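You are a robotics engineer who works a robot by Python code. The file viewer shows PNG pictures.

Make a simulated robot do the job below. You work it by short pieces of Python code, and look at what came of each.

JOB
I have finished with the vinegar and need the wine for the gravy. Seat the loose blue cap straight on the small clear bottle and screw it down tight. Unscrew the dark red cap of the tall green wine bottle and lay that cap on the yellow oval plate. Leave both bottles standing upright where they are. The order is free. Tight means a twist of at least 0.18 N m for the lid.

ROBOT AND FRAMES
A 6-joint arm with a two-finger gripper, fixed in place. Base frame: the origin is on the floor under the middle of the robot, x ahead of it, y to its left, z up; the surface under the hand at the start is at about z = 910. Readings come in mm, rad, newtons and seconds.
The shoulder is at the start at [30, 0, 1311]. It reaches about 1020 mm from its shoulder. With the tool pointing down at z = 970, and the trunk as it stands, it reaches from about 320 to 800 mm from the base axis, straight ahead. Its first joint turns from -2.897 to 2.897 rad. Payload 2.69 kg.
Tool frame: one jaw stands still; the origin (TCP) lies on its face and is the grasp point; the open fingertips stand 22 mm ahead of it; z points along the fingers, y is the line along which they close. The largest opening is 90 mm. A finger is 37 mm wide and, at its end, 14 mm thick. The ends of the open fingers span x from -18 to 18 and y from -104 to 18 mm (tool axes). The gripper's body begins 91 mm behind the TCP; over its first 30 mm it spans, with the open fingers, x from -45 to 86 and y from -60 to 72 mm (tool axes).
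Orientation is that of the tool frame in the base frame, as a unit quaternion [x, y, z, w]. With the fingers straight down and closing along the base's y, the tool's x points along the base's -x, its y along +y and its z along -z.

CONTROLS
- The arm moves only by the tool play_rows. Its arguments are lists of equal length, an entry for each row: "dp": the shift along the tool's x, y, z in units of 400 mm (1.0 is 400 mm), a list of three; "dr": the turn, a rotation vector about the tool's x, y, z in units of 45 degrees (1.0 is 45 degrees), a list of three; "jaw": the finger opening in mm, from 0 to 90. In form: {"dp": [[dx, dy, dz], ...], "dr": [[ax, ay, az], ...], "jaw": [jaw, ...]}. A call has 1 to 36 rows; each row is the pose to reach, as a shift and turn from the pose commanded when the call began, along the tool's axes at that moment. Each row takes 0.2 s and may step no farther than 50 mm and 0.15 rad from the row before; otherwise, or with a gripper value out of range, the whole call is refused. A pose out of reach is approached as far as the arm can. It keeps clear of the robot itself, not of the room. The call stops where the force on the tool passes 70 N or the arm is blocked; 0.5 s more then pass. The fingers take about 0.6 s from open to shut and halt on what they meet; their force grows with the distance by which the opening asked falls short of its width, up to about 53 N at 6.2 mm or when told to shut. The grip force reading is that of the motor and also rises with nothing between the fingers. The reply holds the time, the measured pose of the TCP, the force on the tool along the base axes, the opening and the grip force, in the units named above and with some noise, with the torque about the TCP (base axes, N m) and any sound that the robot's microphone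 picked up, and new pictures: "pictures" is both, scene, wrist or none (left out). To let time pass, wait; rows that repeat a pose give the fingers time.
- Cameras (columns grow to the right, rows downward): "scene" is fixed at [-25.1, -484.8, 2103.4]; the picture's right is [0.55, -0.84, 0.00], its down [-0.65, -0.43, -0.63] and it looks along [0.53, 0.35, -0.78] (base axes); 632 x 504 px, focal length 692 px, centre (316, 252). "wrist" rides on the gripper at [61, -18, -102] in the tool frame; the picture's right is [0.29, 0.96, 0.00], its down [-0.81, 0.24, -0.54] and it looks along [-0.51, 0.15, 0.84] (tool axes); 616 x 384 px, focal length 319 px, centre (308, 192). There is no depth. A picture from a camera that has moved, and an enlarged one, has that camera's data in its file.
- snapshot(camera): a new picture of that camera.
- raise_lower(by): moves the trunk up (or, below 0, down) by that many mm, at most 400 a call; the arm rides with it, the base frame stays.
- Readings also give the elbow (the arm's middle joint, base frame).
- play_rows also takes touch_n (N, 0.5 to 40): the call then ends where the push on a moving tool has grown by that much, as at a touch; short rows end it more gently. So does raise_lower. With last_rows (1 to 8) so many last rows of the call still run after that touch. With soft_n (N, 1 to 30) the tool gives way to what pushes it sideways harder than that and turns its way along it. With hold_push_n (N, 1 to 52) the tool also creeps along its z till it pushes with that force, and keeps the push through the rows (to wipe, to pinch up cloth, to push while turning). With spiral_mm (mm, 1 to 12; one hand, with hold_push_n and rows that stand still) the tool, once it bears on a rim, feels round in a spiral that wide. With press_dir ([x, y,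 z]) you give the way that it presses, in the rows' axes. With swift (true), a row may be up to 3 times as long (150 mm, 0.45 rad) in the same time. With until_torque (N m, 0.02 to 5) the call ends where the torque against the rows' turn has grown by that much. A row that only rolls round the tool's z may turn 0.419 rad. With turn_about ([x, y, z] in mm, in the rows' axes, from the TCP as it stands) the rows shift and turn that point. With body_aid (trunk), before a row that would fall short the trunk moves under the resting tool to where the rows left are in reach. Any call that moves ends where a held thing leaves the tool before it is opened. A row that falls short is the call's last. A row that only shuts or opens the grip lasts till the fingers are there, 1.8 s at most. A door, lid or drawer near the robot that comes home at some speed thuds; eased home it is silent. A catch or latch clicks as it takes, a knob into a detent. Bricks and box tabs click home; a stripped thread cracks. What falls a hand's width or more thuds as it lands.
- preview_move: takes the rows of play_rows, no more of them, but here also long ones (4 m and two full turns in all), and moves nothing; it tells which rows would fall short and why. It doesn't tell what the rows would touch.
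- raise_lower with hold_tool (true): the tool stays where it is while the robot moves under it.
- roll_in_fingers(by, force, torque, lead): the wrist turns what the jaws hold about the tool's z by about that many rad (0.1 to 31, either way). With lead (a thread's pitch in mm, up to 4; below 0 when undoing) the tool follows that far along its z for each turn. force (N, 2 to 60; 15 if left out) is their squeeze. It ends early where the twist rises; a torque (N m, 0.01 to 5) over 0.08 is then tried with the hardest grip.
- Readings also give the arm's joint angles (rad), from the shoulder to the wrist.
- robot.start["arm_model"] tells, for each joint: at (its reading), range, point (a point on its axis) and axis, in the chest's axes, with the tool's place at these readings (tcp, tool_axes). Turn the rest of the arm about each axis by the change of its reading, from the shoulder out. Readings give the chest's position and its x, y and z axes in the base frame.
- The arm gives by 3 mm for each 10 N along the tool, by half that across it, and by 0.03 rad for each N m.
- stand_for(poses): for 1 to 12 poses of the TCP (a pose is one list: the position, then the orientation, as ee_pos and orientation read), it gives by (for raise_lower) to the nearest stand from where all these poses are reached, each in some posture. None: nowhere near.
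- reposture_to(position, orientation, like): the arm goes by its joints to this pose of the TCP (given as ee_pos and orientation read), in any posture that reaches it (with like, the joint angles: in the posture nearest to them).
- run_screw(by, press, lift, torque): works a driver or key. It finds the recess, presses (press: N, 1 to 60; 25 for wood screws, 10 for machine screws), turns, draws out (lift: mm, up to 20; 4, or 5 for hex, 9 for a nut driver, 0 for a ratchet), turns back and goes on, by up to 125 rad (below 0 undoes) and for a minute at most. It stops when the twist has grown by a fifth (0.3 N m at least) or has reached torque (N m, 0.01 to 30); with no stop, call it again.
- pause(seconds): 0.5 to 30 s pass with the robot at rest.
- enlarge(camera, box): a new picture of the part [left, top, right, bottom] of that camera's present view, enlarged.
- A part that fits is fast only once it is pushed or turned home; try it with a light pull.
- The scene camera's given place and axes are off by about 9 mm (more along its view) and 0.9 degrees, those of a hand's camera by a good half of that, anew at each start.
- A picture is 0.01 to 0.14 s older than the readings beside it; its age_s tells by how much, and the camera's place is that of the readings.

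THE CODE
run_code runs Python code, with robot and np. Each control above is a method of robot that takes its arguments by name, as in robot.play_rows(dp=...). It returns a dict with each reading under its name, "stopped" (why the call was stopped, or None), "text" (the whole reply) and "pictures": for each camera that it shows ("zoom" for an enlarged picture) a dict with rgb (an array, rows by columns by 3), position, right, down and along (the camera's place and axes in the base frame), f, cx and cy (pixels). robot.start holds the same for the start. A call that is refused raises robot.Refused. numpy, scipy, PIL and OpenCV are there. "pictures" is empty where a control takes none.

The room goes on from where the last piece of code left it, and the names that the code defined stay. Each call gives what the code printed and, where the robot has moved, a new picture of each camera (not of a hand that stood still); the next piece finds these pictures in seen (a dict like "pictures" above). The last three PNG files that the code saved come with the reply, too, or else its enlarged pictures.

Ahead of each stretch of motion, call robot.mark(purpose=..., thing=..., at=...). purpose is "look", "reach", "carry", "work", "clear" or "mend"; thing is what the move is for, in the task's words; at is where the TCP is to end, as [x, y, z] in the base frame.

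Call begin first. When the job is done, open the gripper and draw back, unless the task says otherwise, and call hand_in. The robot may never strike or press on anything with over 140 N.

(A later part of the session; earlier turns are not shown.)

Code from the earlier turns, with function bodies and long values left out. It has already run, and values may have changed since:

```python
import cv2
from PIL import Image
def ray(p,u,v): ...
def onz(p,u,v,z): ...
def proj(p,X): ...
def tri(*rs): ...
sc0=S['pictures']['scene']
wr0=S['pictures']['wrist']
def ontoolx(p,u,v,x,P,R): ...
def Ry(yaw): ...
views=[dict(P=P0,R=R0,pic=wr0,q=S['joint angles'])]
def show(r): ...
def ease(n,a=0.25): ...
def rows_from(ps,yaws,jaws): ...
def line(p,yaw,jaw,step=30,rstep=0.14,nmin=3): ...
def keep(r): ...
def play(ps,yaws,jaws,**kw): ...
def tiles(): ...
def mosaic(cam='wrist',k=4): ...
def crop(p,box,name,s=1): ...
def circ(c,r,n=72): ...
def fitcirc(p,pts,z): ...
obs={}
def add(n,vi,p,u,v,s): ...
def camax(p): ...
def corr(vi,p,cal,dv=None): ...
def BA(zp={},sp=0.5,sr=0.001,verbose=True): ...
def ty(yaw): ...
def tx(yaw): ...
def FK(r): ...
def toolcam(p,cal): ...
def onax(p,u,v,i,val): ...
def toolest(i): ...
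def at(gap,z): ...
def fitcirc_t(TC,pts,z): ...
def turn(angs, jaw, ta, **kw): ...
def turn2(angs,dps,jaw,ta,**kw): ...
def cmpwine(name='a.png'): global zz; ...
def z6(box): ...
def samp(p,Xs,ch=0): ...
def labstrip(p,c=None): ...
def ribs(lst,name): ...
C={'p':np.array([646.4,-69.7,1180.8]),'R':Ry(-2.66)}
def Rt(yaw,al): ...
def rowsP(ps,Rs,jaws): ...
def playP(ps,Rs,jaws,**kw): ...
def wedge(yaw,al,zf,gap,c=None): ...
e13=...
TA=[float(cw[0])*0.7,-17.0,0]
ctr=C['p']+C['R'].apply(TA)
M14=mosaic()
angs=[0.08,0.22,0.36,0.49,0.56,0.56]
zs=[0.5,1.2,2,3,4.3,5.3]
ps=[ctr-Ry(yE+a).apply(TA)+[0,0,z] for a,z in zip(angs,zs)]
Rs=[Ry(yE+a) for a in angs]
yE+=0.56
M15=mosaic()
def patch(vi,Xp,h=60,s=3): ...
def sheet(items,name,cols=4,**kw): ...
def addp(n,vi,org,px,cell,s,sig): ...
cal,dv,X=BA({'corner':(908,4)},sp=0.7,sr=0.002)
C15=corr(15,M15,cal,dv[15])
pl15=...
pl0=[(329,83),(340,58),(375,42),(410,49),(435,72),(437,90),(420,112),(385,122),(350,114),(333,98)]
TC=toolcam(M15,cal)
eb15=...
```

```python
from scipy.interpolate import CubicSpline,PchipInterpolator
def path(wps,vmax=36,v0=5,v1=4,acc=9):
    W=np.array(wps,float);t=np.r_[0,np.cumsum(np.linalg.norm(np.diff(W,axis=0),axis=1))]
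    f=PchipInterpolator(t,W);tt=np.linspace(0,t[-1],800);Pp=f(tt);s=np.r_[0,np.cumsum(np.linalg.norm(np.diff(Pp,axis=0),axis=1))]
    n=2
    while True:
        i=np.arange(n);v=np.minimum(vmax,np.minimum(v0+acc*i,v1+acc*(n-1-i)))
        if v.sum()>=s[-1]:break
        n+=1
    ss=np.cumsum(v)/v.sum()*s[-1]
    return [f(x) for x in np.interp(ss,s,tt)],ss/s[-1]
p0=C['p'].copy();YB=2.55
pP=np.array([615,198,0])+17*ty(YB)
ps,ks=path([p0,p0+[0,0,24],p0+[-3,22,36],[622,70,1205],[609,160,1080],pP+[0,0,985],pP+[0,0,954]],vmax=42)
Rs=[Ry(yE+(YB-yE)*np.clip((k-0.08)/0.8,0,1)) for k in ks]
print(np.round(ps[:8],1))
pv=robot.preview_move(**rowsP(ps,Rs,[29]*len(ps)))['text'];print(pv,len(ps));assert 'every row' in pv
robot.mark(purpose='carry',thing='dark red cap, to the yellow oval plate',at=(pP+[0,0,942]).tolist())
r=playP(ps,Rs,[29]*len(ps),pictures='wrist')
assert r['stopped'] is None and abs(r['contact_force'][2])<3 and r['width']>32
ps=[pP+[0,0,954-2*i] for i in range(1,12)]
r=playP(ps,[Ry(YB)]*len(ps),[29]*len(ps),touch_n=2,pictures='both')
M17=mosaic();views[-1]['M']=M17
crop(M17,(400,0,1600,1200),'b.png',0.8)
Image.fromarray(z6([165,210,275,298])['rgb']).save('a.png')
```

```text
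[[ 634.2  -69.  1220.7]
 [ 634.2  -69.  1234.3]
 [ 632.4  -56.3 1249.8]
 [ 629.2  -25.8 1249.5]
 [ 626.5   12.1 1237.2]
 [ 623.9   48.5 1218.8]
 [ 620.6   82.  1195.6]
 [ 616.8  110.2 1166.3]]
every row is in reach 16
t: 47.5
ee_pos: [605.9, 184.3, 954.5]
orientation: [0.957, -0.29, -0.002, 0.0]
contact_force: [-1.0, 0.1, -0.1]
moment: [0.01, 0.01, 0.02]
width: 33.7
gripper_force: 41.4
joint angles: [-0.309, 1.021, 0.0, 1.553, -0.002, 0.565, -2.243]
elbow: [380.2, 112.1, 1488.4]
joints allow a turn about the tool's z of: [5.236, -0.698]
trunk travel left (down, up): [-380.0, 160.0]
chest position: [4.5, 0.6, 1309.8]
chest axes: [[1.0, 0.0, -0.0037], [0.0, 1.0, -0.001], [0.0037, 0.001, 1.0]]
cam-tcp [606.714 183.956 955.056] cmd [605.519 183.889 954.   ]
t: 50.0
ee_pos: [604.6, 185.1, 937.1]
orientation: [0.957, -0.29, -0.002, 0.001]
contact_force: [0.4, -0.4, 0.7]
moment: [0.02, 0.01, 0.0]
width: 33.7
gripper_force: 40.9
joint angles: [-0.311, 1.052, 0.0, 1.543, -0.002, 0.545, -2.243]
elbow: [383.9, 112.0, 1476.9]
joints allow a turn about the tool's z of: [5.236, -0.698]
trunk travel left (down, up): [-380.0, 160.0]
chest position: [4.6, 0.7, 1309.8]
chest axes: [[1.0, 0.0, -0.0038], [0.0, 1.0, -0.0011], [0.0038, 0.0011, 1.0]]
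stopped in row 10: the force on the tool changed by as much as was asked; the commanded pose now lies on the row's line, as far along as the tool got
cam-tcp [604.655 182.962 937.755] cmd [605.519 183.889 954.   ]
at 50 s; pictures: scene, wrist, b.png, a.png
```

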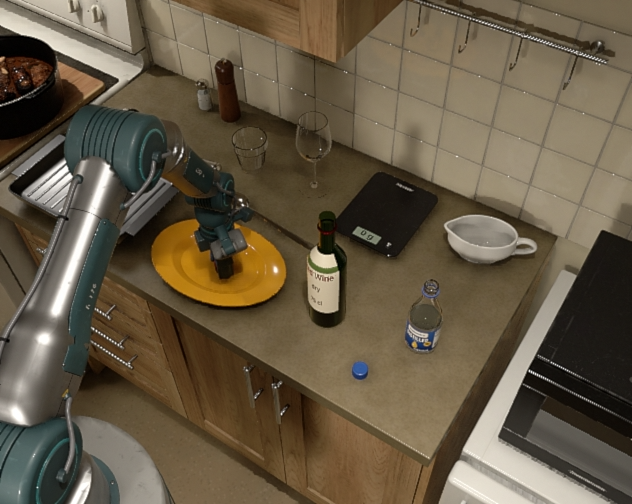

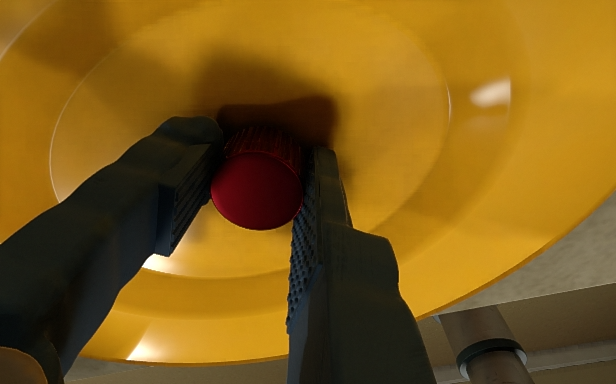

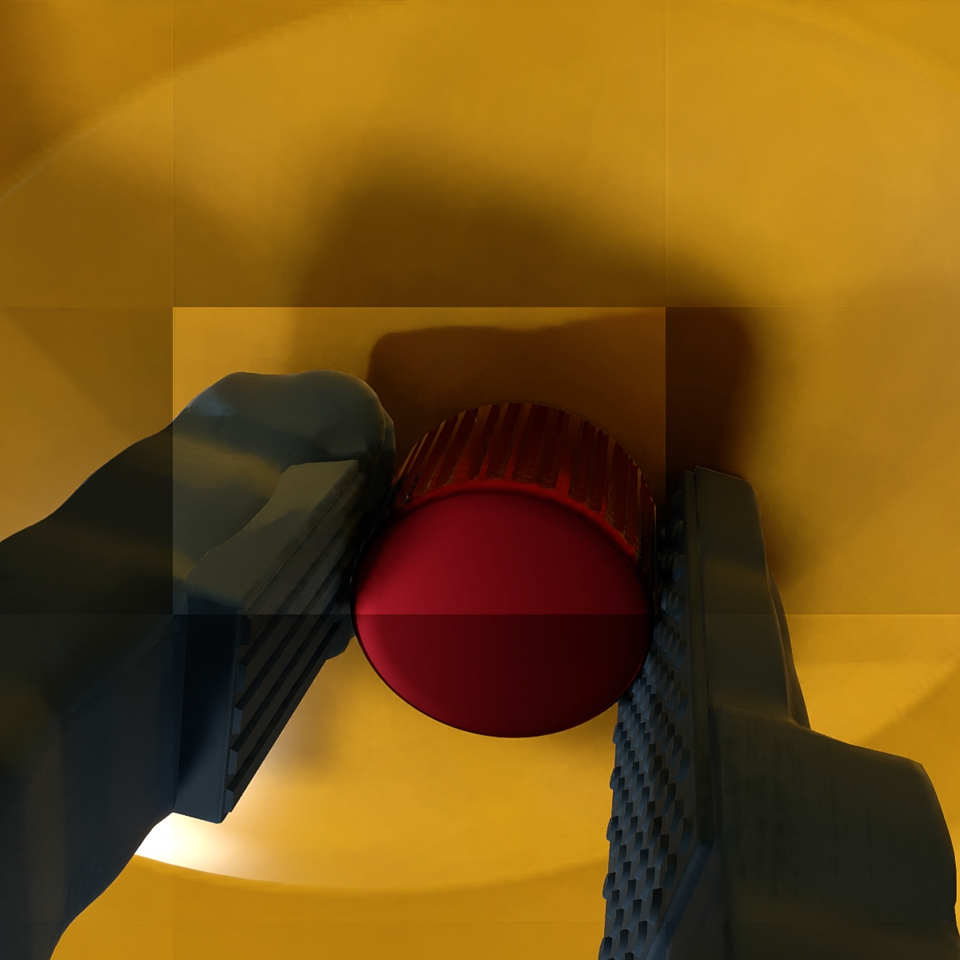

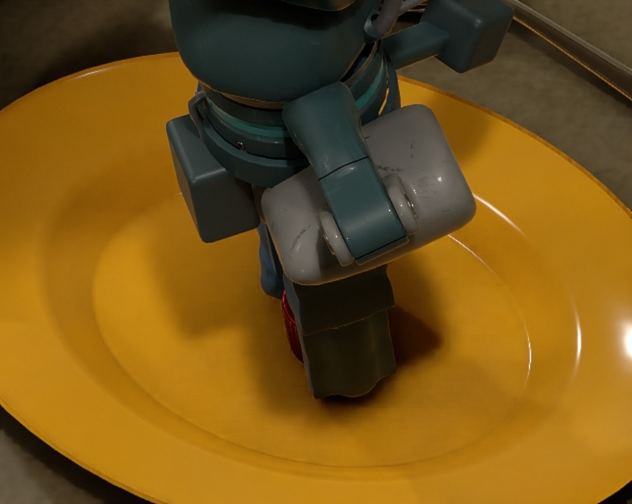

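```python
C['p']=np.r_[C['p'][:2],936.8]
CS=corr('s',sc0,cal)
for vi,uvs in [(2,[(408,143),(405,156),(396,136)]),(14,[(377,158),(371,171),(369,152)]),(1,[(248,105),(258,94),(256,120)])]:
    v=views[vi]
    for uv in uvs: print(vi,uv,[np.round(v['R'].T@(onz(CS,*uv,v['P'][2]+h)-v['P'])) for h in (95,115,135)])
boxes=[((-19,-75,-91),(19,32,22)),((-45,-75,-140),(45,72,-91)),((40,-45,-145),(105,8,-88)),((-72,-25,-145),(-40,25,-95)),((-65,-65,-310),(65,65,-140))]
HP=np.vstack([np.stack(np.meshgrid(*[np.linspace(a[i],b[i],7) for i in range(3)]),-1).reshape(-1,3) for a,b in boxes])
def clear(p,R):
    Q=p+R.apply(HP);out=[]
    for c,prof in (((640.5,-53.3),([910,1110,1145,1209],[38,38,18,18])),((688.5,-245.6),([910,1020,1070,1098],[34,34,16,16]))):
        d=np.hypot(Q[:,0]-c[0],Q[:,1]-c[1])-np.interp(Q[:,2],*prof);dz=np.maximum(0,Q[:,2]-prof[0][-1])
        out.append(np.min(np.where(dz>0,np.hypot(np.maximum(d,0),dz),d)))
    return np.round(out)
BC=X['blue'].copy()
for y in (1.6,1.8,2.0,2.2,2.55): print(y,clear(np.r_[(BC+20*ty(y))[:2],934],Ry(y)))
```

```text
2 (408, 143) [array([ 83.,  81., -95.]), array([  62.,   86., -115.]), array([  40.,   92., -135.])]
2 (405, 156) [array([ 53.,  86., -95.]), array([  32.,   92., -115.]), array([  11.,   97., -135.])]
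2 (396, 136) [array([ 92.,  58., -95.]), array([  70.,   64., -115.]), array([  48.,   70., -135.])]
14 (377, 158) [array([ 85., -50., -95.]), array([  81.,  -29., -115.]), array([  78.,   -8., -135.])]
14 (371, 171) [array([ 72., -20., -95.]), array([  68.,    0., -115.]), array([  65.,   20., -135.])]
14 (369, 152) [array([ 73., -65., -95.]), array([  70.,  -44., -115.]), array([  66.,  -22., -135.])]
1 (248, 105) [array([ 98.,   3., -95.]), array([  84.,  -17., -115.]), array([  70.,  -38., -135.])]
1 (258, 94) [array([ 97.,  34., -95.]), array([  83.,   12., -115.]), array([  69.,  -10., -135.])]
1 (256, 120) [array([ 69., -22., -95.]), array([  56.,  -42., -115.]), array([  43.,  -62., -135.])]
1.6 [33. 43.]
1.8 [36. 41.]
2.0 [42. 32.]
2.2 [47. 13.]
2.55 [57.  5.]
at 50 s; pictures: none, as the robot has not moved
```

```python
YG=1.9
p0=C['p'].copy();pa=p0+2.5*ty(YB)
pH=np.r_[(BC+21*ty(YG))[:2],962]
ps,ks=path([pa,pa+[0,0,30],[580,150,1008],[505,55,1030],[472,-50,1030],[495,-150,1012],pH+[-6,0,22],pH],vmax=42)
Rs=[Ry(YB+(YG-YB)*np.clip((k-0.1)/0.8,0,1)) for k in ks]
print(np.min([clear(p,R) for p,R in zip(ps,Rs)],0))
ps=[p0,p0+1.2*ty(YB),pa]+ps;Rs=[Ry(YB)]*3+Rs;js=[46]*len(ps)
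pv=robot.preview_move(**rowsP(ps,Rs,js))['text'];print(pv,len(ps));assert 'every row' in pv
assert np.min([clear(p,R) for p,R in zip(ps,Rs)])>25
robot.mark(purpose='clear',thing='dark red cap on the plate',at=pa.tolist())
r=playP(ps[:2],Rs[:2],js[:2])
robot.mark(purpose='reach',thing='loose blue cap',at=np.r_[pH[:2],934].tolist())
r=playP(ps[3:],Rs[3:],js[3:],pictures='both')
M18=mosaic();views[-1]['M']=M18;print(len(views)-1)
crop(M18,(700,250,1500,950),'b.png',1.5)
Image.fromarray(z6([150,200,360,340])['rgb']).save('a.png')
```

```text
[22. 52.]
every row is in reach 20
Traceback (most recent call last):
  File "code33", line 10, in <module>
    assert np.min([clear(p,R) for p,R in zip(ps,Rs)])>25
           ^^^^^^^^^^^^^^^^^^^^^^^^^^^^^^^^^^^^^^^^^^^^^
AssertionError
at 50 s; pictures: scene, wrist
```

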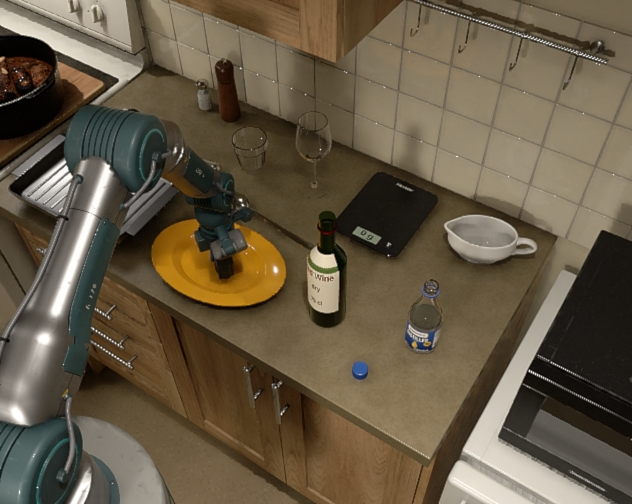

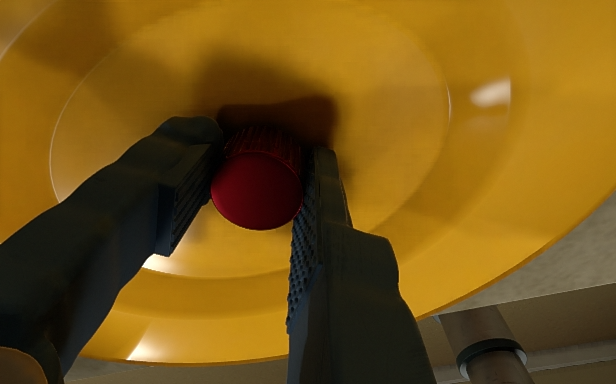

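```python
pb=pa+[0,0,3]
ps,ks=path([pb,pa+[0,0,32],[570,152,1010],[488,62,1040],[462,-50,1040],[490,-150,1015],pH+[-6,0,22],pH],vmax=42)
Rs=[Ry(YB+(YG-YB)*np.clip((k-0.06)/0.45,0,1)) for k in ks]
print(np.min([clear(p,R) for p,R in zip(ps,Rs)],0),np.max([(a.inv()*b).magnitude() for a,b in zip(Rs,Rs[1:])]))
js=[46]*len(ps)
pv=robot.preview_move(**rowsP(ps,Rs,js))['text'];print(pv,len(ps));assert 'every row' in pv
assert np.min([clear(p,R) for p,R in zip(ps,Rs)])>30
robot.mark(purpose='clear',thing='dark red cap on the plate',at=pb.tolist())
r=playP([p0,p0+1.5*ty(YB),pb],[Ry(YB)]*3,[46]*3)
assert r['stopped'] is None and r['width']>44
robot.mark(purpose='reach',thing='loose blue cap',at=np.r_[pH[:2],934].tolist())
r=playP(ps,Rs,js,pictures='both')
M18=mosaic();views[-1]['M']=M18;print(len(views)-1)
crop(M18,(700,250,1500,950),'b.png',1.5)
Image.fromarray(z6([150,200,360,340])['rgb']).save('a.png')
```

```text
[41. 52.] 0.10814022578728473
every row is in reach 18
t: 51.2
ee_pos: [604.2, 182.3, 938.8]
orientation: [0.957, -0.29, -0.002, 0.001]
contact_force: [-0.4, 0.5, -1.3]
moment: [0.0, 0.02, -0.01]
width: 45.8
gripper_force: 0.0
joint angles: [-0.307, 1.044, 0.0, 1.553, -0.002, 0.545, -2.244]
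elbow: [380.7, 110.6, 1483.2]
joints allow a turn about the tool's z of: [5.236, -0.698]
trunk travel left (down, up): [-380.0, 160.0]
chest position: [4.4, 0.6, 1309.8]
chest axes: [[1.0, 0.0, -0.0037], [0.0, 1.0, -0.001], [0.0037, 0.001, 1.0]]
t: 55.7
ee_pos: [539.3, -186.7, 961.9]
orientation: [0.814, -0.581, 0.0, 0.0]
contact_force: [-0.3, 0.0, 0.0]
moment: [0.02, 0.03, 0.07]
width: 45.8
gripper_force: 0.1
joint angles: [0.353, 0.916, 0.0, 1.794, 0.0, 0.426, -2.253]
elbow: [354.6, -122.5, 1527.6]
joints allow a turn about the tool's z of: [5.236, -0.698]
trunk travel left (down, up): [-380.0, 160.0]
chest position: [4.0, -2.0, 1310.5]
chest axes: [[1.0, 0.0, -0.0034], [0.0, 1.0, 0.0011], [0.0034, -0.0011, 1.0]]
cam-tcp [ 538.769 -188.058  962.1  ] cmd [ 540.29  -187.152  962.   ]
18
at 56 s; pictures: scene, wrist, b.png, a.png
```

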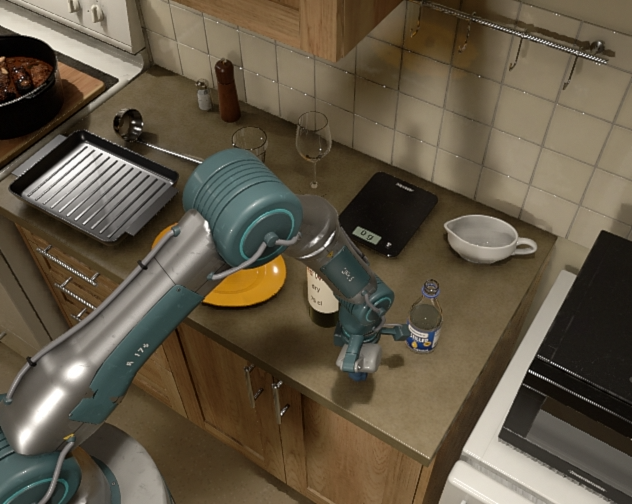

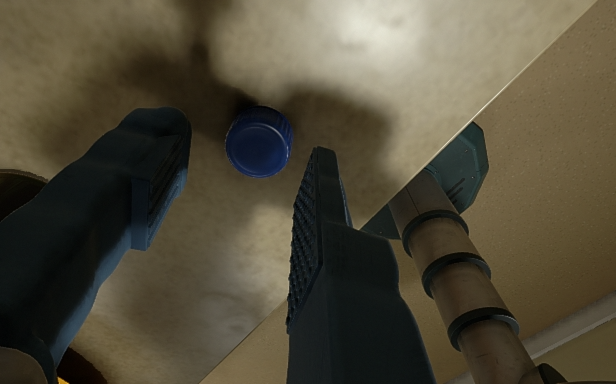

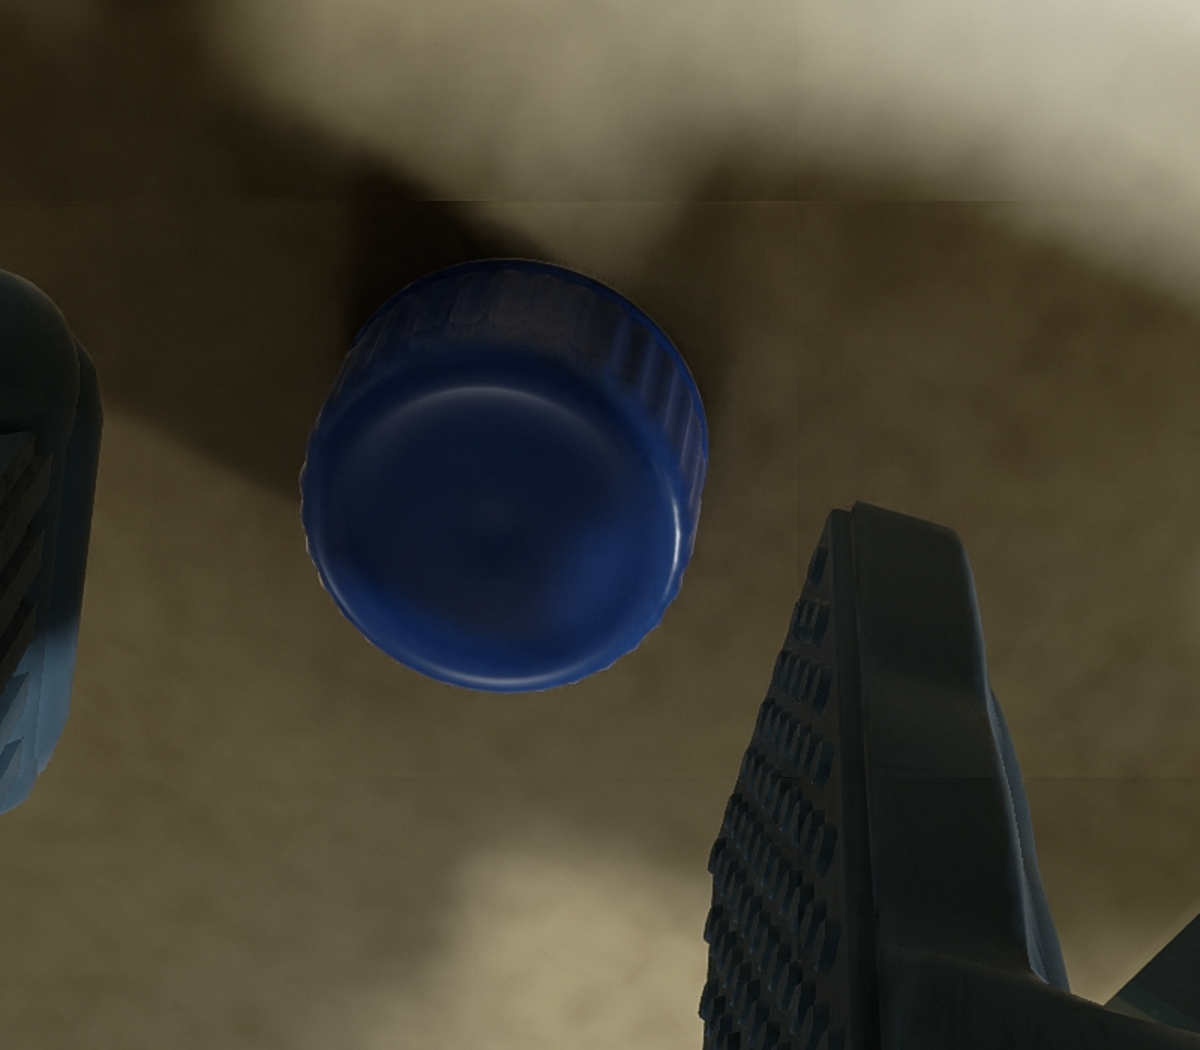

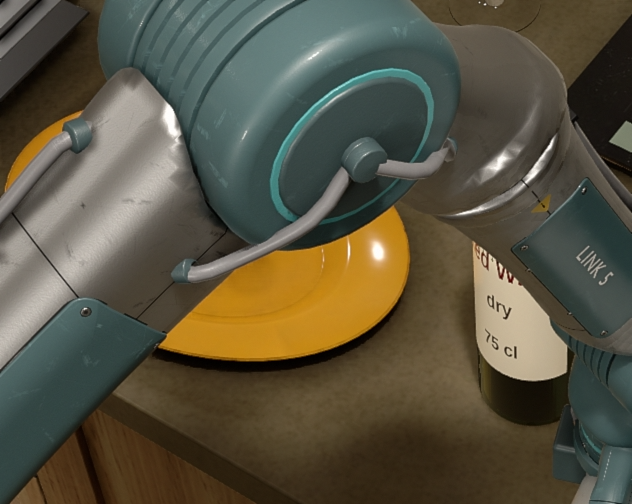

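```python
f18=lambda L:[(700+u/1.5,250+v/1.5) for u,v in L]
et=f18([(302,490),(307,545),(330,600),(375,646),(430,678),(500,692),(570,684),(625,654),(665,615),(689,560)])
eb18=f18([(362,330),(400,292),(450,266),(510,258),(570,267),(630,300),(675,350),(700,400),(708,440)])
ehl=f18([(480,389),(410,403),(560,406),(677,535),(665,590),(500,682),(440,672),(560,675),(322,510),(345,455)])
C18=corr(18,M18,cal)
c_=fitcirc(C18,ehl,926)[0];print(c_)
add('blue',18,M18,*proj(C18,[c_[0],c_[1],926]),2)
cal,dv,X=BA({'corner':(908,4)},sp=0.7,sr=0.002)
C18=corr(18,M18,cal,dv[18])
for z in (922,924,926,928): print('top',z,fitcirc(C18,et,z))
for z in (904,906,908,910,912): print('bot',z,fitcirc(C18,eb18,z))
print(toolest(18),dv[18])
TC=toolcam(M18,cal)
for hw in (14,15,16,17):
    print(hw,[onax(TC,*uv,0,s*hw)[1:] for uv,s in [((1268,590),1),((1285,1062),1),((1174,815),-1),((1152,1335),-1)]])
```

```text
[ 558.564 -180.533   13.021]
cal [  7.22    0.365   2.097  -3.012  -4.535  -0.858 -10.658   1.129  -3.009
   8.338   8.823  -3.724] 
sd [1.015 0.742 2.145 1.443 2.022 4.573 5.238 7.212 5.231 4.874 3.38  5.141] rms 0.3713719759619917 max 1.8049391309708702
dBR [845.964 -52.393 920.715] [2.532 1.283 4.8  ]
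dBL [845.645   9.428 920.964] [2.774 1.199 5.316]
dTL [868.434   9.726 924.604] [3.254 1.298 5.805]
dTR [867.922 -51.034 926.06 ] [2.69  1.345 4.742]
T [856.375 -76.144 926.129] [2.423 1.304 4.284]
wine [ 637.916  -55.255 1209.292] [0.487 0.556 2.388]
blue [ 559.265 -180.074  925.699] [0.827 0.725 2.386]
vin [ 687.437 -245.795 1096.117] [1.151 1.338 2.264]
corner [ 477.084 -374.622  907.554] [1.858 1.648 2.545]
handle [ 449.595 -456.081  813.639] [2.724 3.066 4.448]
top 922 (array([ 559.726, -179.375,   15.493]), np.float64(0.1140788639515168))
top 924 (array([ 559.994, -180.34 ,   15.271]), np.float64(0.11244498703279063))
top 926 (array([ 560.262, -181.305,   15.049]), np.float64(0.1108111101140815))
top 928 (array([ 560.53 , -182.27 ,   14.827]), np.float64(0.10917723319534477))
bot 904 (array([ 559.642, -178.949,   16.307]), np.float64(0.08429406256641078))
bot 906 (array([ 559.881, -179.809,   16.1  ]), np.float64(0.08322462549410213))
bot 908 (array([ 560.119, -180.669,   15.893]), np.float64(0.0821551884217962))
bot 910 (array([ 560.357, -181.53 ,   15.686]), np.float64(0.0810857513494943))
bot 912 (array([ 560.596, -182.39 ,   15.479]), np.float64(0.08001631427718724))
[ 539.301 -188.06   962.039] [ 0.531 -0.002 -0.061 -0.    -0.    -0.   ]
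14 [array([ 2.688, 26.31 ]), array([  1.938, -43.15 ]), array([ 0.097, 21.462]), array([  0.942, -44.057])]
15 [array([ 2.307, 23.988]), array([  1.572, -44.191]), array([ 0.317, 22.935]), array([  1.172, -43.382])]
16 [array([ 1.927, 21.666]), array([  1.205, -45.232]), array([ 0.536, 24.407]), array([  1.401, -42.706])]
17 [array([ 1.547, 19.343]), array([  0.838, -46.274]), array([ 0.755, 25.88 ]), array([  1.631, -42.031])]
at 56 s; pictures: none, as the robot has not moved
```

```python
BCc=np.array([559.9,-180.15,0])+np.r_[(C['p']-toolest(18))[:2],0]
def atb(d,z): return np.r_[(BCc+ty(YG)*d)[:2],z]
ps=[atb(21.5,957),atb(20.5,948),atb(19.5,939.5),atb(18,934.5),atb(16.5,933.5),atb(15.8,933.5),atb(15.6,933.5),atb(15.6,933.5)]
js=[46,46,46,42,38,33,29,0]
robot.mark(purpose='reach',thing='loose blue cap',at=ps[-1].tolist())
r=playP(ps,[Ry(YG)]*len(ps),js,pictures='both')
M19=mosaic();views[-1]['M']=M19;print(len(views)-1)
crop(M19,(700,250,1500,950),'b.png',1.5)
```

```text
t: 58.1
ee_pos: [546.5, -183.7, 933.4]
orientation: [0.814, -0.581, -0.002, 0.001]
contact_force: [-0.5, 0.1, 0.7]
moment: [0.04, 0.0, 0.03]
width: 29.6
gripper_force: 50.5
joint angles: [0.342, 0.984, 0.0, 1.749, -0.005, 0.405, -2.239]
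elbow: [368.9, -120.7, 1501.4]
joints allow a turn about the tool's z of: [5.236, -0.698]
trunk travel left (down, up): [-380.0, 160.0]
chest position: [4.0, -1.9, 1310.5]
chest axes: [[1.0, 0.0, -0.0035], [0.0, 1.0, 0.0011], [0.0035, -0.0011, 1.0]]
cam-tcp [ 547.421 -183.488  934.501] cmd [ 546.127 -184.286  933.5  ]
19
at 58 s; pictures: scene, wrist, b.png
```

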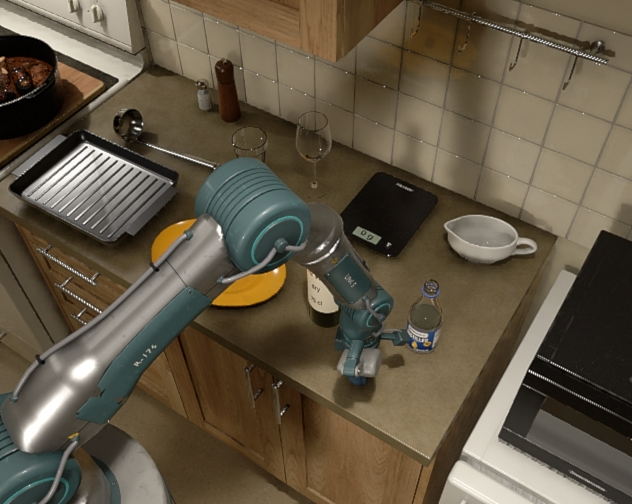

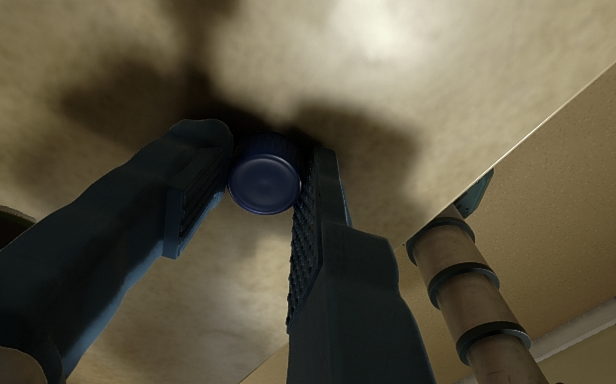

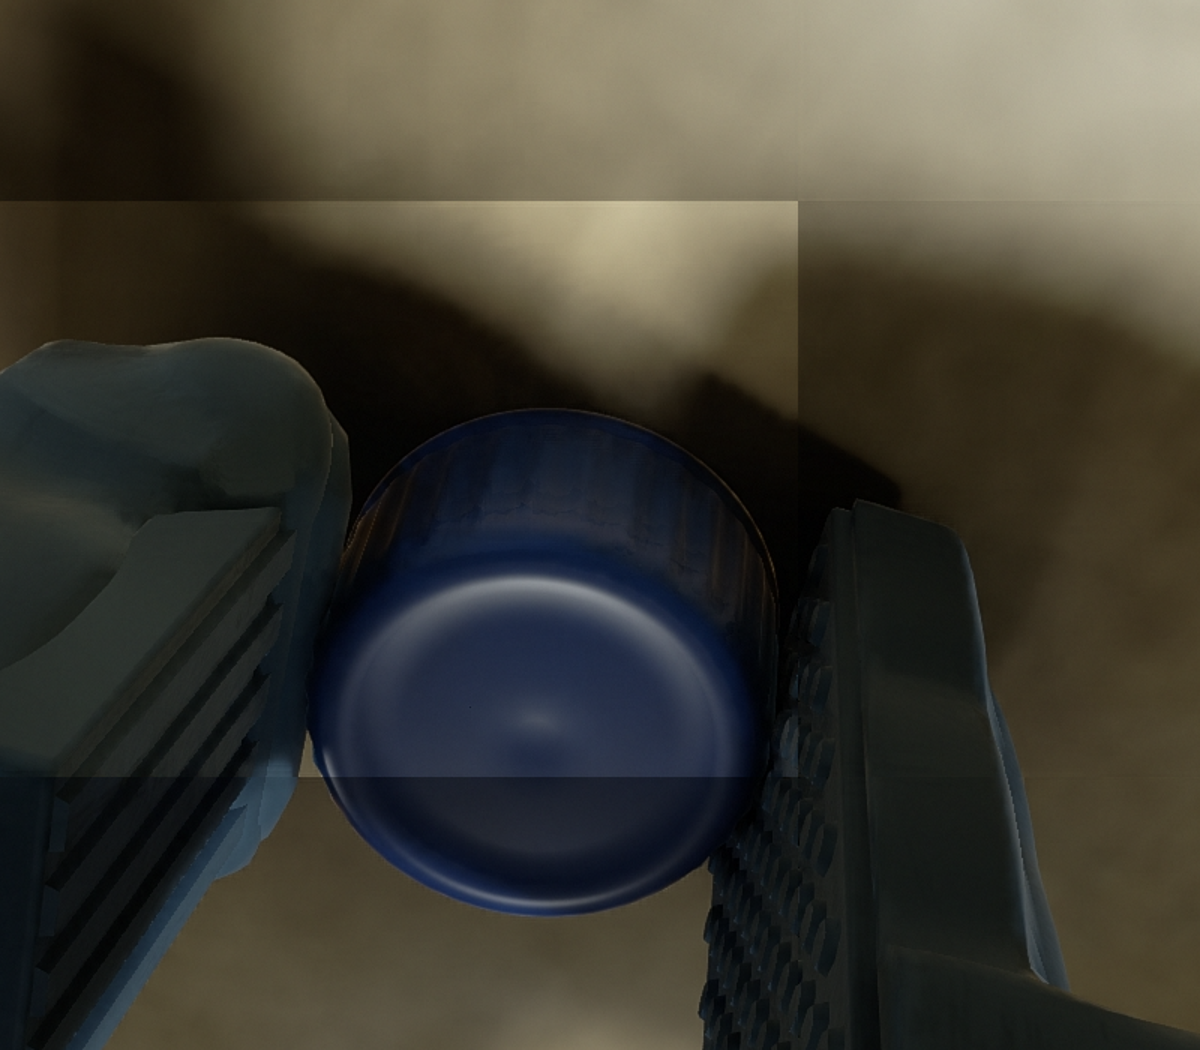

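```python
YV=2.55;VC=X['vin'].copy()
p0=C['p'].copy()
pV=VC+15.2*ty(YV)+[0,0,27]
pS=pV-20*tx(YV)+[0,0,20]
ps,ks=path([p0,p0+[0,-1,25],[556,-205,1040],[595,-228,1122],pS],vmax=40)
Rs=[Ry(YG+(YV-YG)*np.clip((i-2)/(len(ps)-4),0,1)) for i in range(len(ps))]
print(np.min([clear(p,R) for p,R in zip(ps[:-3],Rs)],0),np.max([(a.inv()*b).magnitude() for a,b in zip(Rs,Rs[1:])]));print(np.round(ps))
js=[0]*len(ps)
pv=robot.preview_move(**rowsP(ps,Rs,js))['text'];print(pv,len(ps));assert 'every row' in pv
assert np.min([clear(p,R) for p,R in zip(ps[:-3],Rs)])>25
robot.mark(purpose='carry',thing='blue cap, to the small clear bottle',at=pV.tolist())
r=playP(ps,Rs,js,pictures='both')
M20=mosaic();views[-1]['M']=M20;print(len(views)-1)
crop(M20,(750,150,1400,920),'b.png',1.6)
VB=[378,268,483,358]
vin20=z6(VB);Image.fromarray(vin20['rgb']).resize((1264,1008),Image.BICUBIC).save('a.png')
```

```text
[34. 22.] 0.08125000000000028
[[ 546. -184.  938.]
 [ 546. -185.  951.]
 [ 546. -187.  972.]
 [ 549. -193. 1000.]
 [ 555. -204. 1035.]
 [ 564. -212. 1070.]
 [ 579. -220. 1102.]
 [ 603. -231. 1127.]
 [ 628. -239. 1138.]
 [ 647. -244. 1142.]
 [ 659. -246. 1143.]
 [ 662. -247. 1143.]]
every row is in reach 12
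Traceback (most recent call last):
  File "code37", line 11, in <module>
    assert np.min([clear(p,R) for p,R in zip(ps[:-3],Rs)])>25
           ^^^^^^^^^^^^^^^^^^^^^^^^^^^^^^^^^^^^^^^^^^^^^^^^^^
AssertionError
at 58 s; pictures: scene, wrist
```

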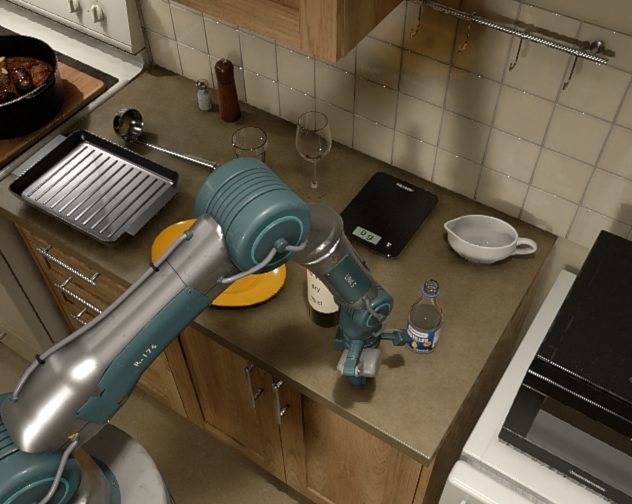

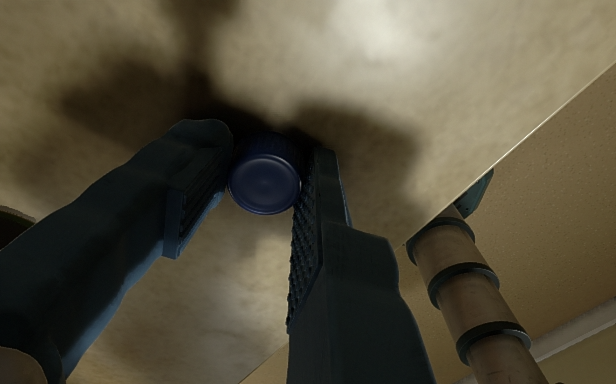

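```python
cl=np.array([clear(p,R) for p,R in zip(ps,Rs)]);print(cl.T)
assert cl[:8].min()>25 and cl.min()>18
robot.mark(purpose='carry',thing='blue cap, to the small clear bottle',at=pV.tolist())
r=playP(ps,Rs,js,pictures='both')
M20=mosaic();views[-1]['M']=M20;print(len(views)-1)
crop(M20,(750,150,1400,920),'b.png',1.6)
VB=[378,268,483,358]
vin20=z6(VB);Image.fromarray(vin20['rgb']).resize((1264,1008),Image.BICUBIC).save('a.png')
```

```text
[[34. 35. 37. 42. 57. 67. 69. 76. 84. 90. 94. 95.]
 [38. 43. 48. 46. 45. 53. 52. 34. 22. 22. 23. 23.]]
t: 60.8
ee_pos: [661.9, -248.2, 1143.3]
orientation: [0.957, -0.291, -0.001, -0.002]
contact_force: [0.4, 0.5, -0.2]
moment: [-0.03, 0.01, 0.03]
width: 29.6
gripper_force: 50.9
joint angles: [0.375, 0.862, 0.0, 1.255, 0.005, 1.025, -2.929]
elbow: [337.1, -123.9, 1541.8]
joints allow a turn about the tool's z of: [5.934, 0.0]
trunk travel left (down, up): [-380.0, 160.0]
chest position: [4.5, -2.4, 1310.5]
chest axes: [[1.0, 0.0, -0.0038], [0.0, 1.0, 0.0014], [0.0038, -0.0014, 1.0]]
cam-tcp [ 662.862 -246.797 1144.129] cmd [ 662.359 -247.258 1143.117]
20
at 61 s; pictures: scene, wrist, b.png, a.png
```

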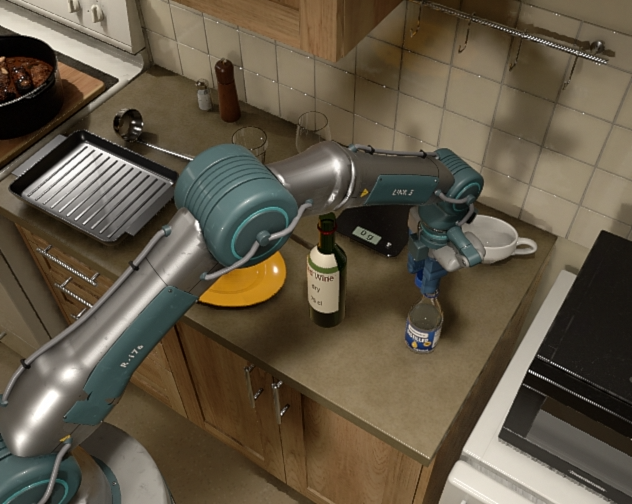

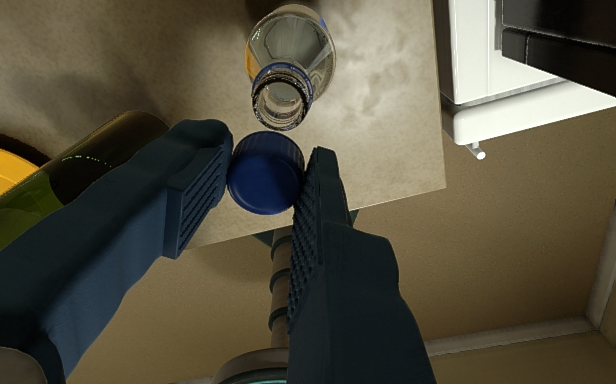

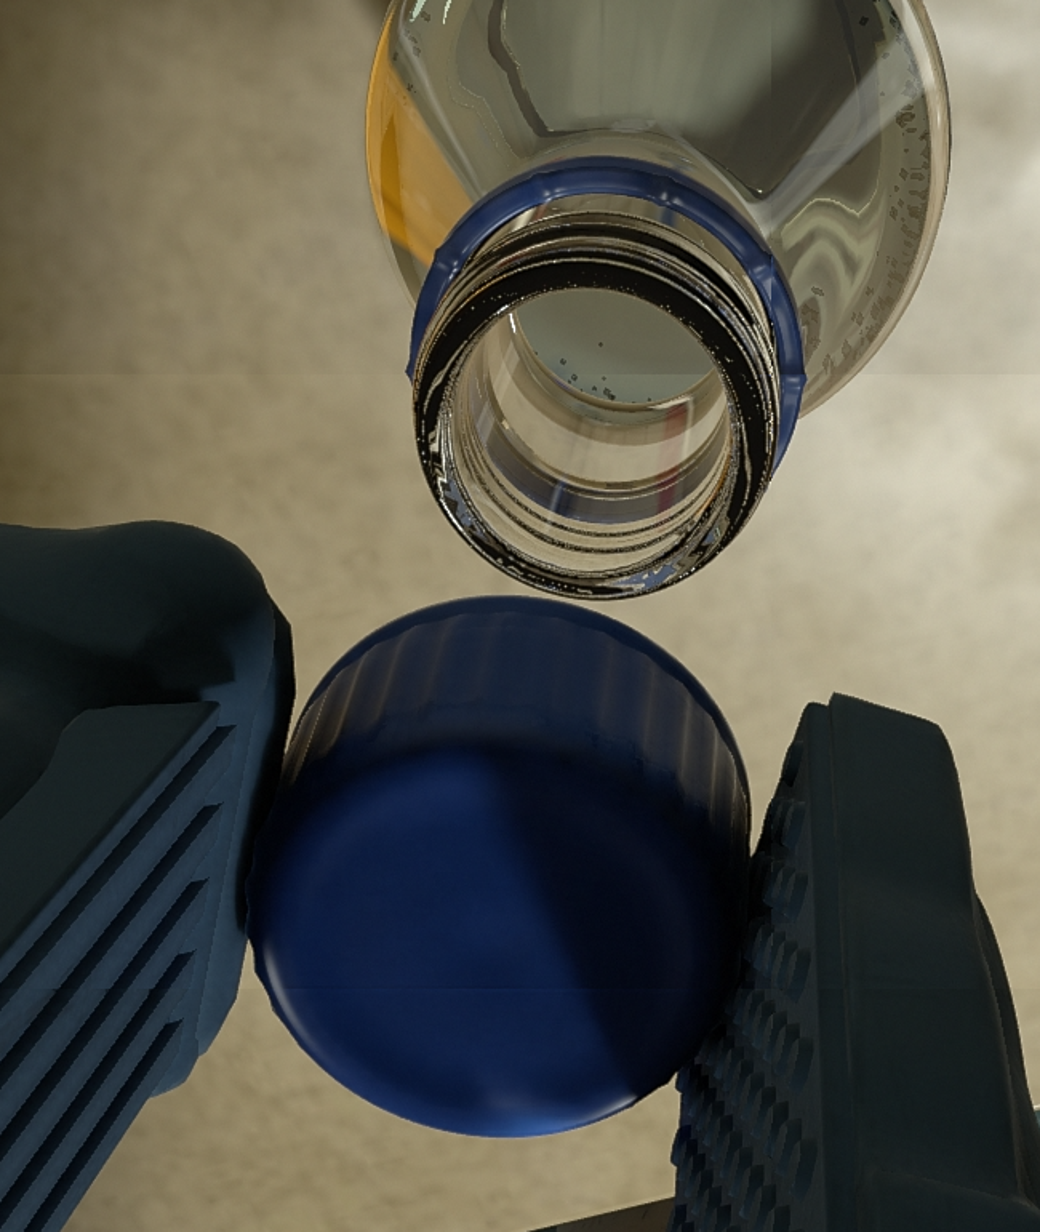

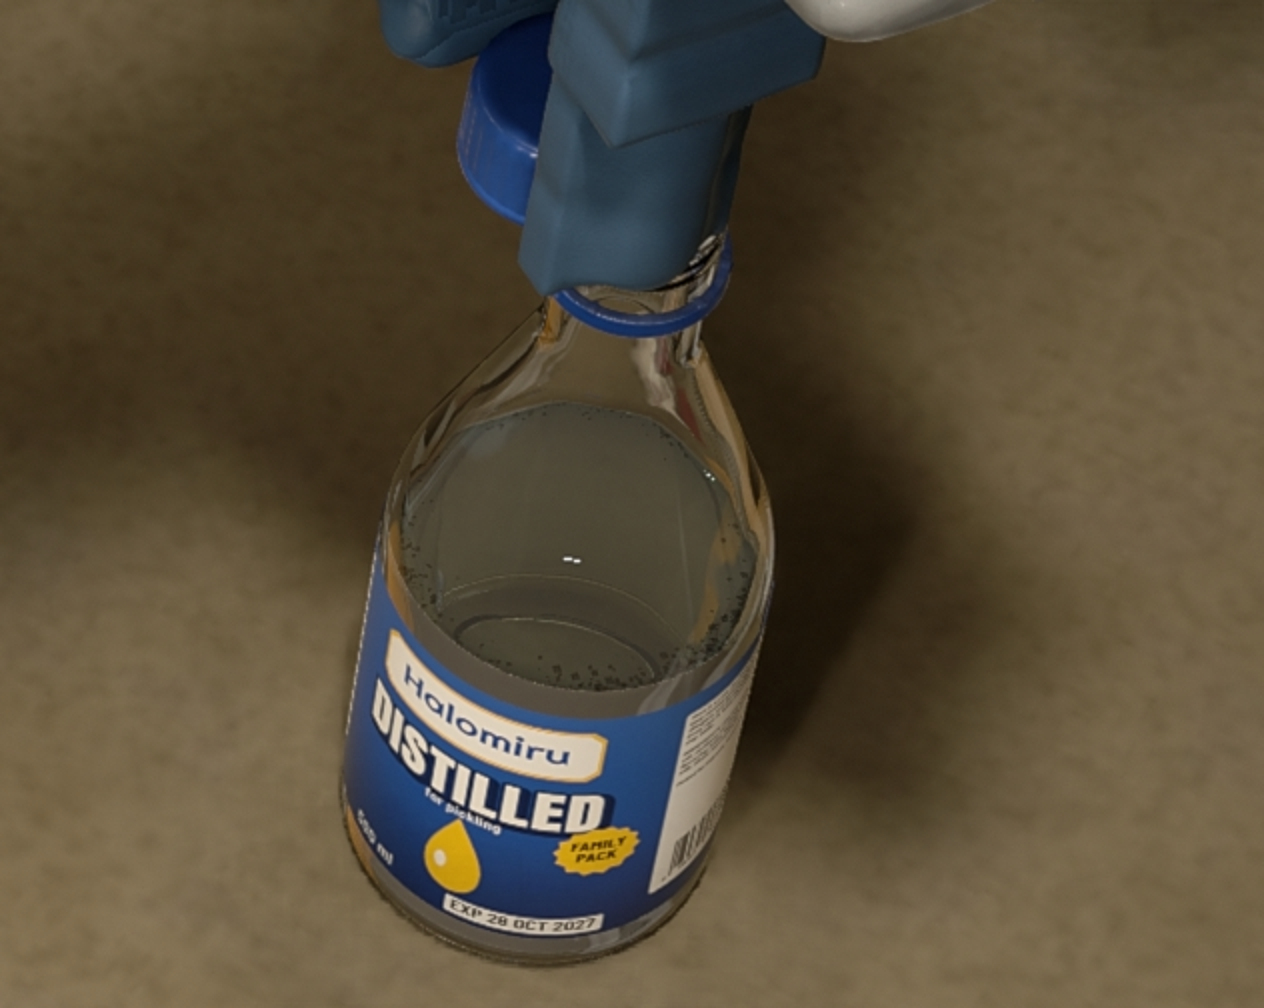

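```python
f20=lambda L:[(750+u/1.6,150+v/1.6) for u,v in L]
em=f20([(416,430),(432,490),(470,548),(530,587),(610,601),(680,586),(735,543),(765,490)])
emi=f20([(442,400),(462,352),(510,308),(590,287),(660,305),(712,352),(738,420)])
er=f20([(420,290),(460,218),(520,174),(600,156),(680,173),(745,222),(790,295)])
ecb=f20([(305,705),(350,653),(420,612),(510,596),(600,613),(675,660),(725,722),(748,790)])
ect=f20([(250,935),(272,1005),(330,1075),(410,1121),(505,1137),(590,1124),(660,1090)])
C20=corr(20,M20,cal)
c_=fitcirc(C20,em,1095.3)[0];print(c_,fitcirc(C20,emi,1095.8))
add('vin',20,M20,*proj(C20,[c_[0],c_[1],1096]),2)
hp=proj(C20,X['handle']);u,v=map(int,hp);pt=M20['rgb'][v-40:v+40,u-40:u+40].min(2);m=(pt>=min(245,pt.max()-12)).astype(np.uint8)
n,lab,st,cen=cv2.connectedComponentsWithStats(cv2.morphologyEx(m,cv2.MORPH_OPEN,np.ones((7,7),np.uint8)));k=1+np.argmin(np.linalg.norm(cen[1:]-40,axis=1));print(hp,cen[k]+[u-39.5,v-39.5],st[k])
add('handle',20,M20,*(cen[k]+[u-39.5,v-39.5]),1.5)
cal,dv,X=BA({'corner':(908,4)},sp=0.7,sr=0.002)
TC=toolcam(M20,cal);T20=toolest(20);print(T20,dv[20])
zm=T20[2]-X['vin'][2]
for dz in (-1,0.7,2): print('mouth',zm+dz,fitcirc_t(TC,em,zm+dz))
for dz in (16,18,20,22): print('ring',zm+dz,fitcirc_t(TC,er,zm+dz))
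for z in (25,26,27,28): print('cap bottom',z,fitcirc_t(TC,ecb,z))
for z in (8,9,10,11): print('cap top',z,fitcirc_t(TC,ect,z))
C18=corr(18,M18,cal,dv[18])
for z in (922,924,926): print('top',z,fitcirc(C18,et,z))
for z in (904,906,908): print('bot',z,fitcirc(C18,eb18,z))
```

```text
[ 688.189 -243.81    13.191] (array([ 687.944, -243.402,   11.013]), np.float64(0.07763716091349644))
[1929.464  622.878] [1924.204  623.676] [ 21  28  30  26 597]
cal [ 7.38   0.242  2.519 -2.915 -4.647 -4.145 -7.925  1.35  -4.195  7.086
  9.026 -0.976] 
sd [0.958 0.741 2.162 1.376 1.983 4.141 4.943 7.049 5.329 4.803 3.343 4.851] rms 0.37480140334833917 max 1.845100221115691
dBR [846.299 -51.693 920.153] [2.484 1.219 4.753]
dBL [845.881  10.128 920.179] [2.737 1.122 5.261]
dTL [868.706  10.506 923.773] [3.216 1.21  5.754]
dTR [868.278 -50.261 925.46 ] [2.631 1.27  4.687]
T [856.751 -75.408 925.643] [2.377 1.236 4.254]
wine [ 638.121  -55.155 1208.967] [0.47  0.536 2.406]
blue [ 559.896 -180.196  925.704] [0.792 0.671 2.407]
vin [ 688.25  -244.781 1096.525] [0.953 0.916 2.183]
corner [ 478.56  -374.592  907.811] [1.718 1.543 2.54 ]
handle [ 451.815 -455.168  815.12 ] [2.358 2.283 3.63 ]
[ 662.575 -247.348 1144.107] [-0.287 -0.552 -0.022 -0.001 -0.     0.001]
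mouth 46.58217751664074 (array([ 21.063, -16.63 ,  12.946]), np.float64(0.057541148726418204))
mouth 48.28217751664074 (array([ 20.511, -16.614,  13.097]), np.float64(0.058212234831157984))
mouth 49.58217751664074 (array([ 20.089, -16.601,  13.213]), np.float64(0.058725418323017566))
ring 63.58217751664074 (array([ 21.338, -17.001,  15.309]), np.float64(0.041783967563246774))
ring 65.58217751664074 (array([ 20.76 , -16.988,  15.497]), np.float64(0.04229739879115473))
ring 67.58217751664074 (array([ 20.182, -16.975,  15.685]), np.float64(0.042810830019061295))
ring 69.58217751664074 (array([ 19.603, -16.962,  15.874]), np.float64(0.0433242612469682))
cap bottom 25 (array([  0.911, -15.302,  15.813]), np.float64(0.07698361333516508))
cap bottom 26 (array([  0.368, -15.279,  15.94 ]), np.float64(0.07760354172302268))
cap bottom 27 (array([ -0.176, -15.257,  16.067]), np.float64(0.07822347011088147))
cap bottom 28 (array([ -0.719, -15.235,  16.195]), np.float64(0.07884339849873612))
cap top 8 (array([  0.934, -15.227,  14.812]), np.float64(0.04897255148441882))
cap top 9 (array([  0.305, -15.2  ,  14.95 ]), np.float64(0.0494294640019491))
cap top 10 (array([ -0.325, -15.174,  15.088]), np.float64(0.04988637651947767))
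cap top 11 (array([ -0.954, -15.147,  15.226]), np.float64(0.05034328903700881))
top 922 (array([ 560.334, -179.507,   15.454]), np.float64(0.11441278831348263))
top 924 (array([ 560.605, -180.472,   15.233]), np.float64(0.11276978360537478))
top 926 (array([ 560.875, -181.437,   15.011]), np.float64(0.11112677889726345))
bot 904 (array([ 560.248, -179.061,   16.27 ]), np.float64(0.08396549107017165))
bot 906 (array([ 560.488, -179.921,   16.063]), np.float64(0.08289772111710289))
bot 908 (array([ 560.729, -180.782,   15.856]), np.float64(0.08182995116405008))
at 61 s; pictures: none, as the robot has not moved
```

```python
p0=C['p'].copy();Rv=Ry(YV)
dd=views[20]['R']@np.array([20.7,-1.4,20.6]);print(dd)
pM=p0+dd   # cap's lower edge in the mouth's plane
ps=[p0+np.r_[dd[:2]*k,-z] for k,z in [(0.15,1),(0.38,3),(0.6,5.5),(0.8,8.5),(0.94,12),(1,15.5),(1,18.5)]]+[pM-[0,0,z] for z in np.arange(0.5,21,2)]
robot.mark(purpose='carry',thing='blue cap, onto the small clear bottle',at=(pM-[0,0,14]).tolist())
r=playP(ps,[Rv]*len(ps),[0]*len(ps),touch_n=3,pictures='both')
print('mouth plane at TCP z',pM)
M21=mosaic();views[-1]['M']=M21;print(len(views)-1)
crop(M21,(750,150,1400,920),'b.png',1.6)
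vin21=z6(VB);Image.fromarray(vin21['rgb']).resize((1264,1008),Image.BICUBIC).save('a.png')
```

```text
[ 17.96  -10.269 -20.659]
t: 63.5
ee_pos: [679.6, -257.2, 1121.7]
orientation: [0.957, -0.291, -0.001, -0.002]
contact_force: [-0.6, -0.9, 1.4]
moment: [-0.01, 0.04, 0.01]
width: 29.6
gripper_force: 50.5
joint angles: [0.379, 0.944, 0.0, 1.154, 0.003, 1.042, -2.929]
elbow: [359.3, -128.8, 1516.6]
joints allow a turn about the tool's z of: [5.934, 0.0]
trunk travel left (down, up): [-380.0, 160.0]
chest position: [4.2, -2.4, 1310.5]
chest axes: [[1.0, 0.0, -0.0036], [0.0, 1.0, 0.0014], [0.0036, -0.0014, 1.0]]
stopped in row 11: the force on the tool changed by as much as was asked; the commanded pose now lies on the row's line, as far along as the tool got
cam-tcp [ 682.062 -257.397 1122.829] cmd [ 662.359 -247.258 1143.117]
mouth plane at TCP z [ 680.319 -257.527 1122.458]
21
at 63 s; pictures: scene, wrist, b.png, a.png
```

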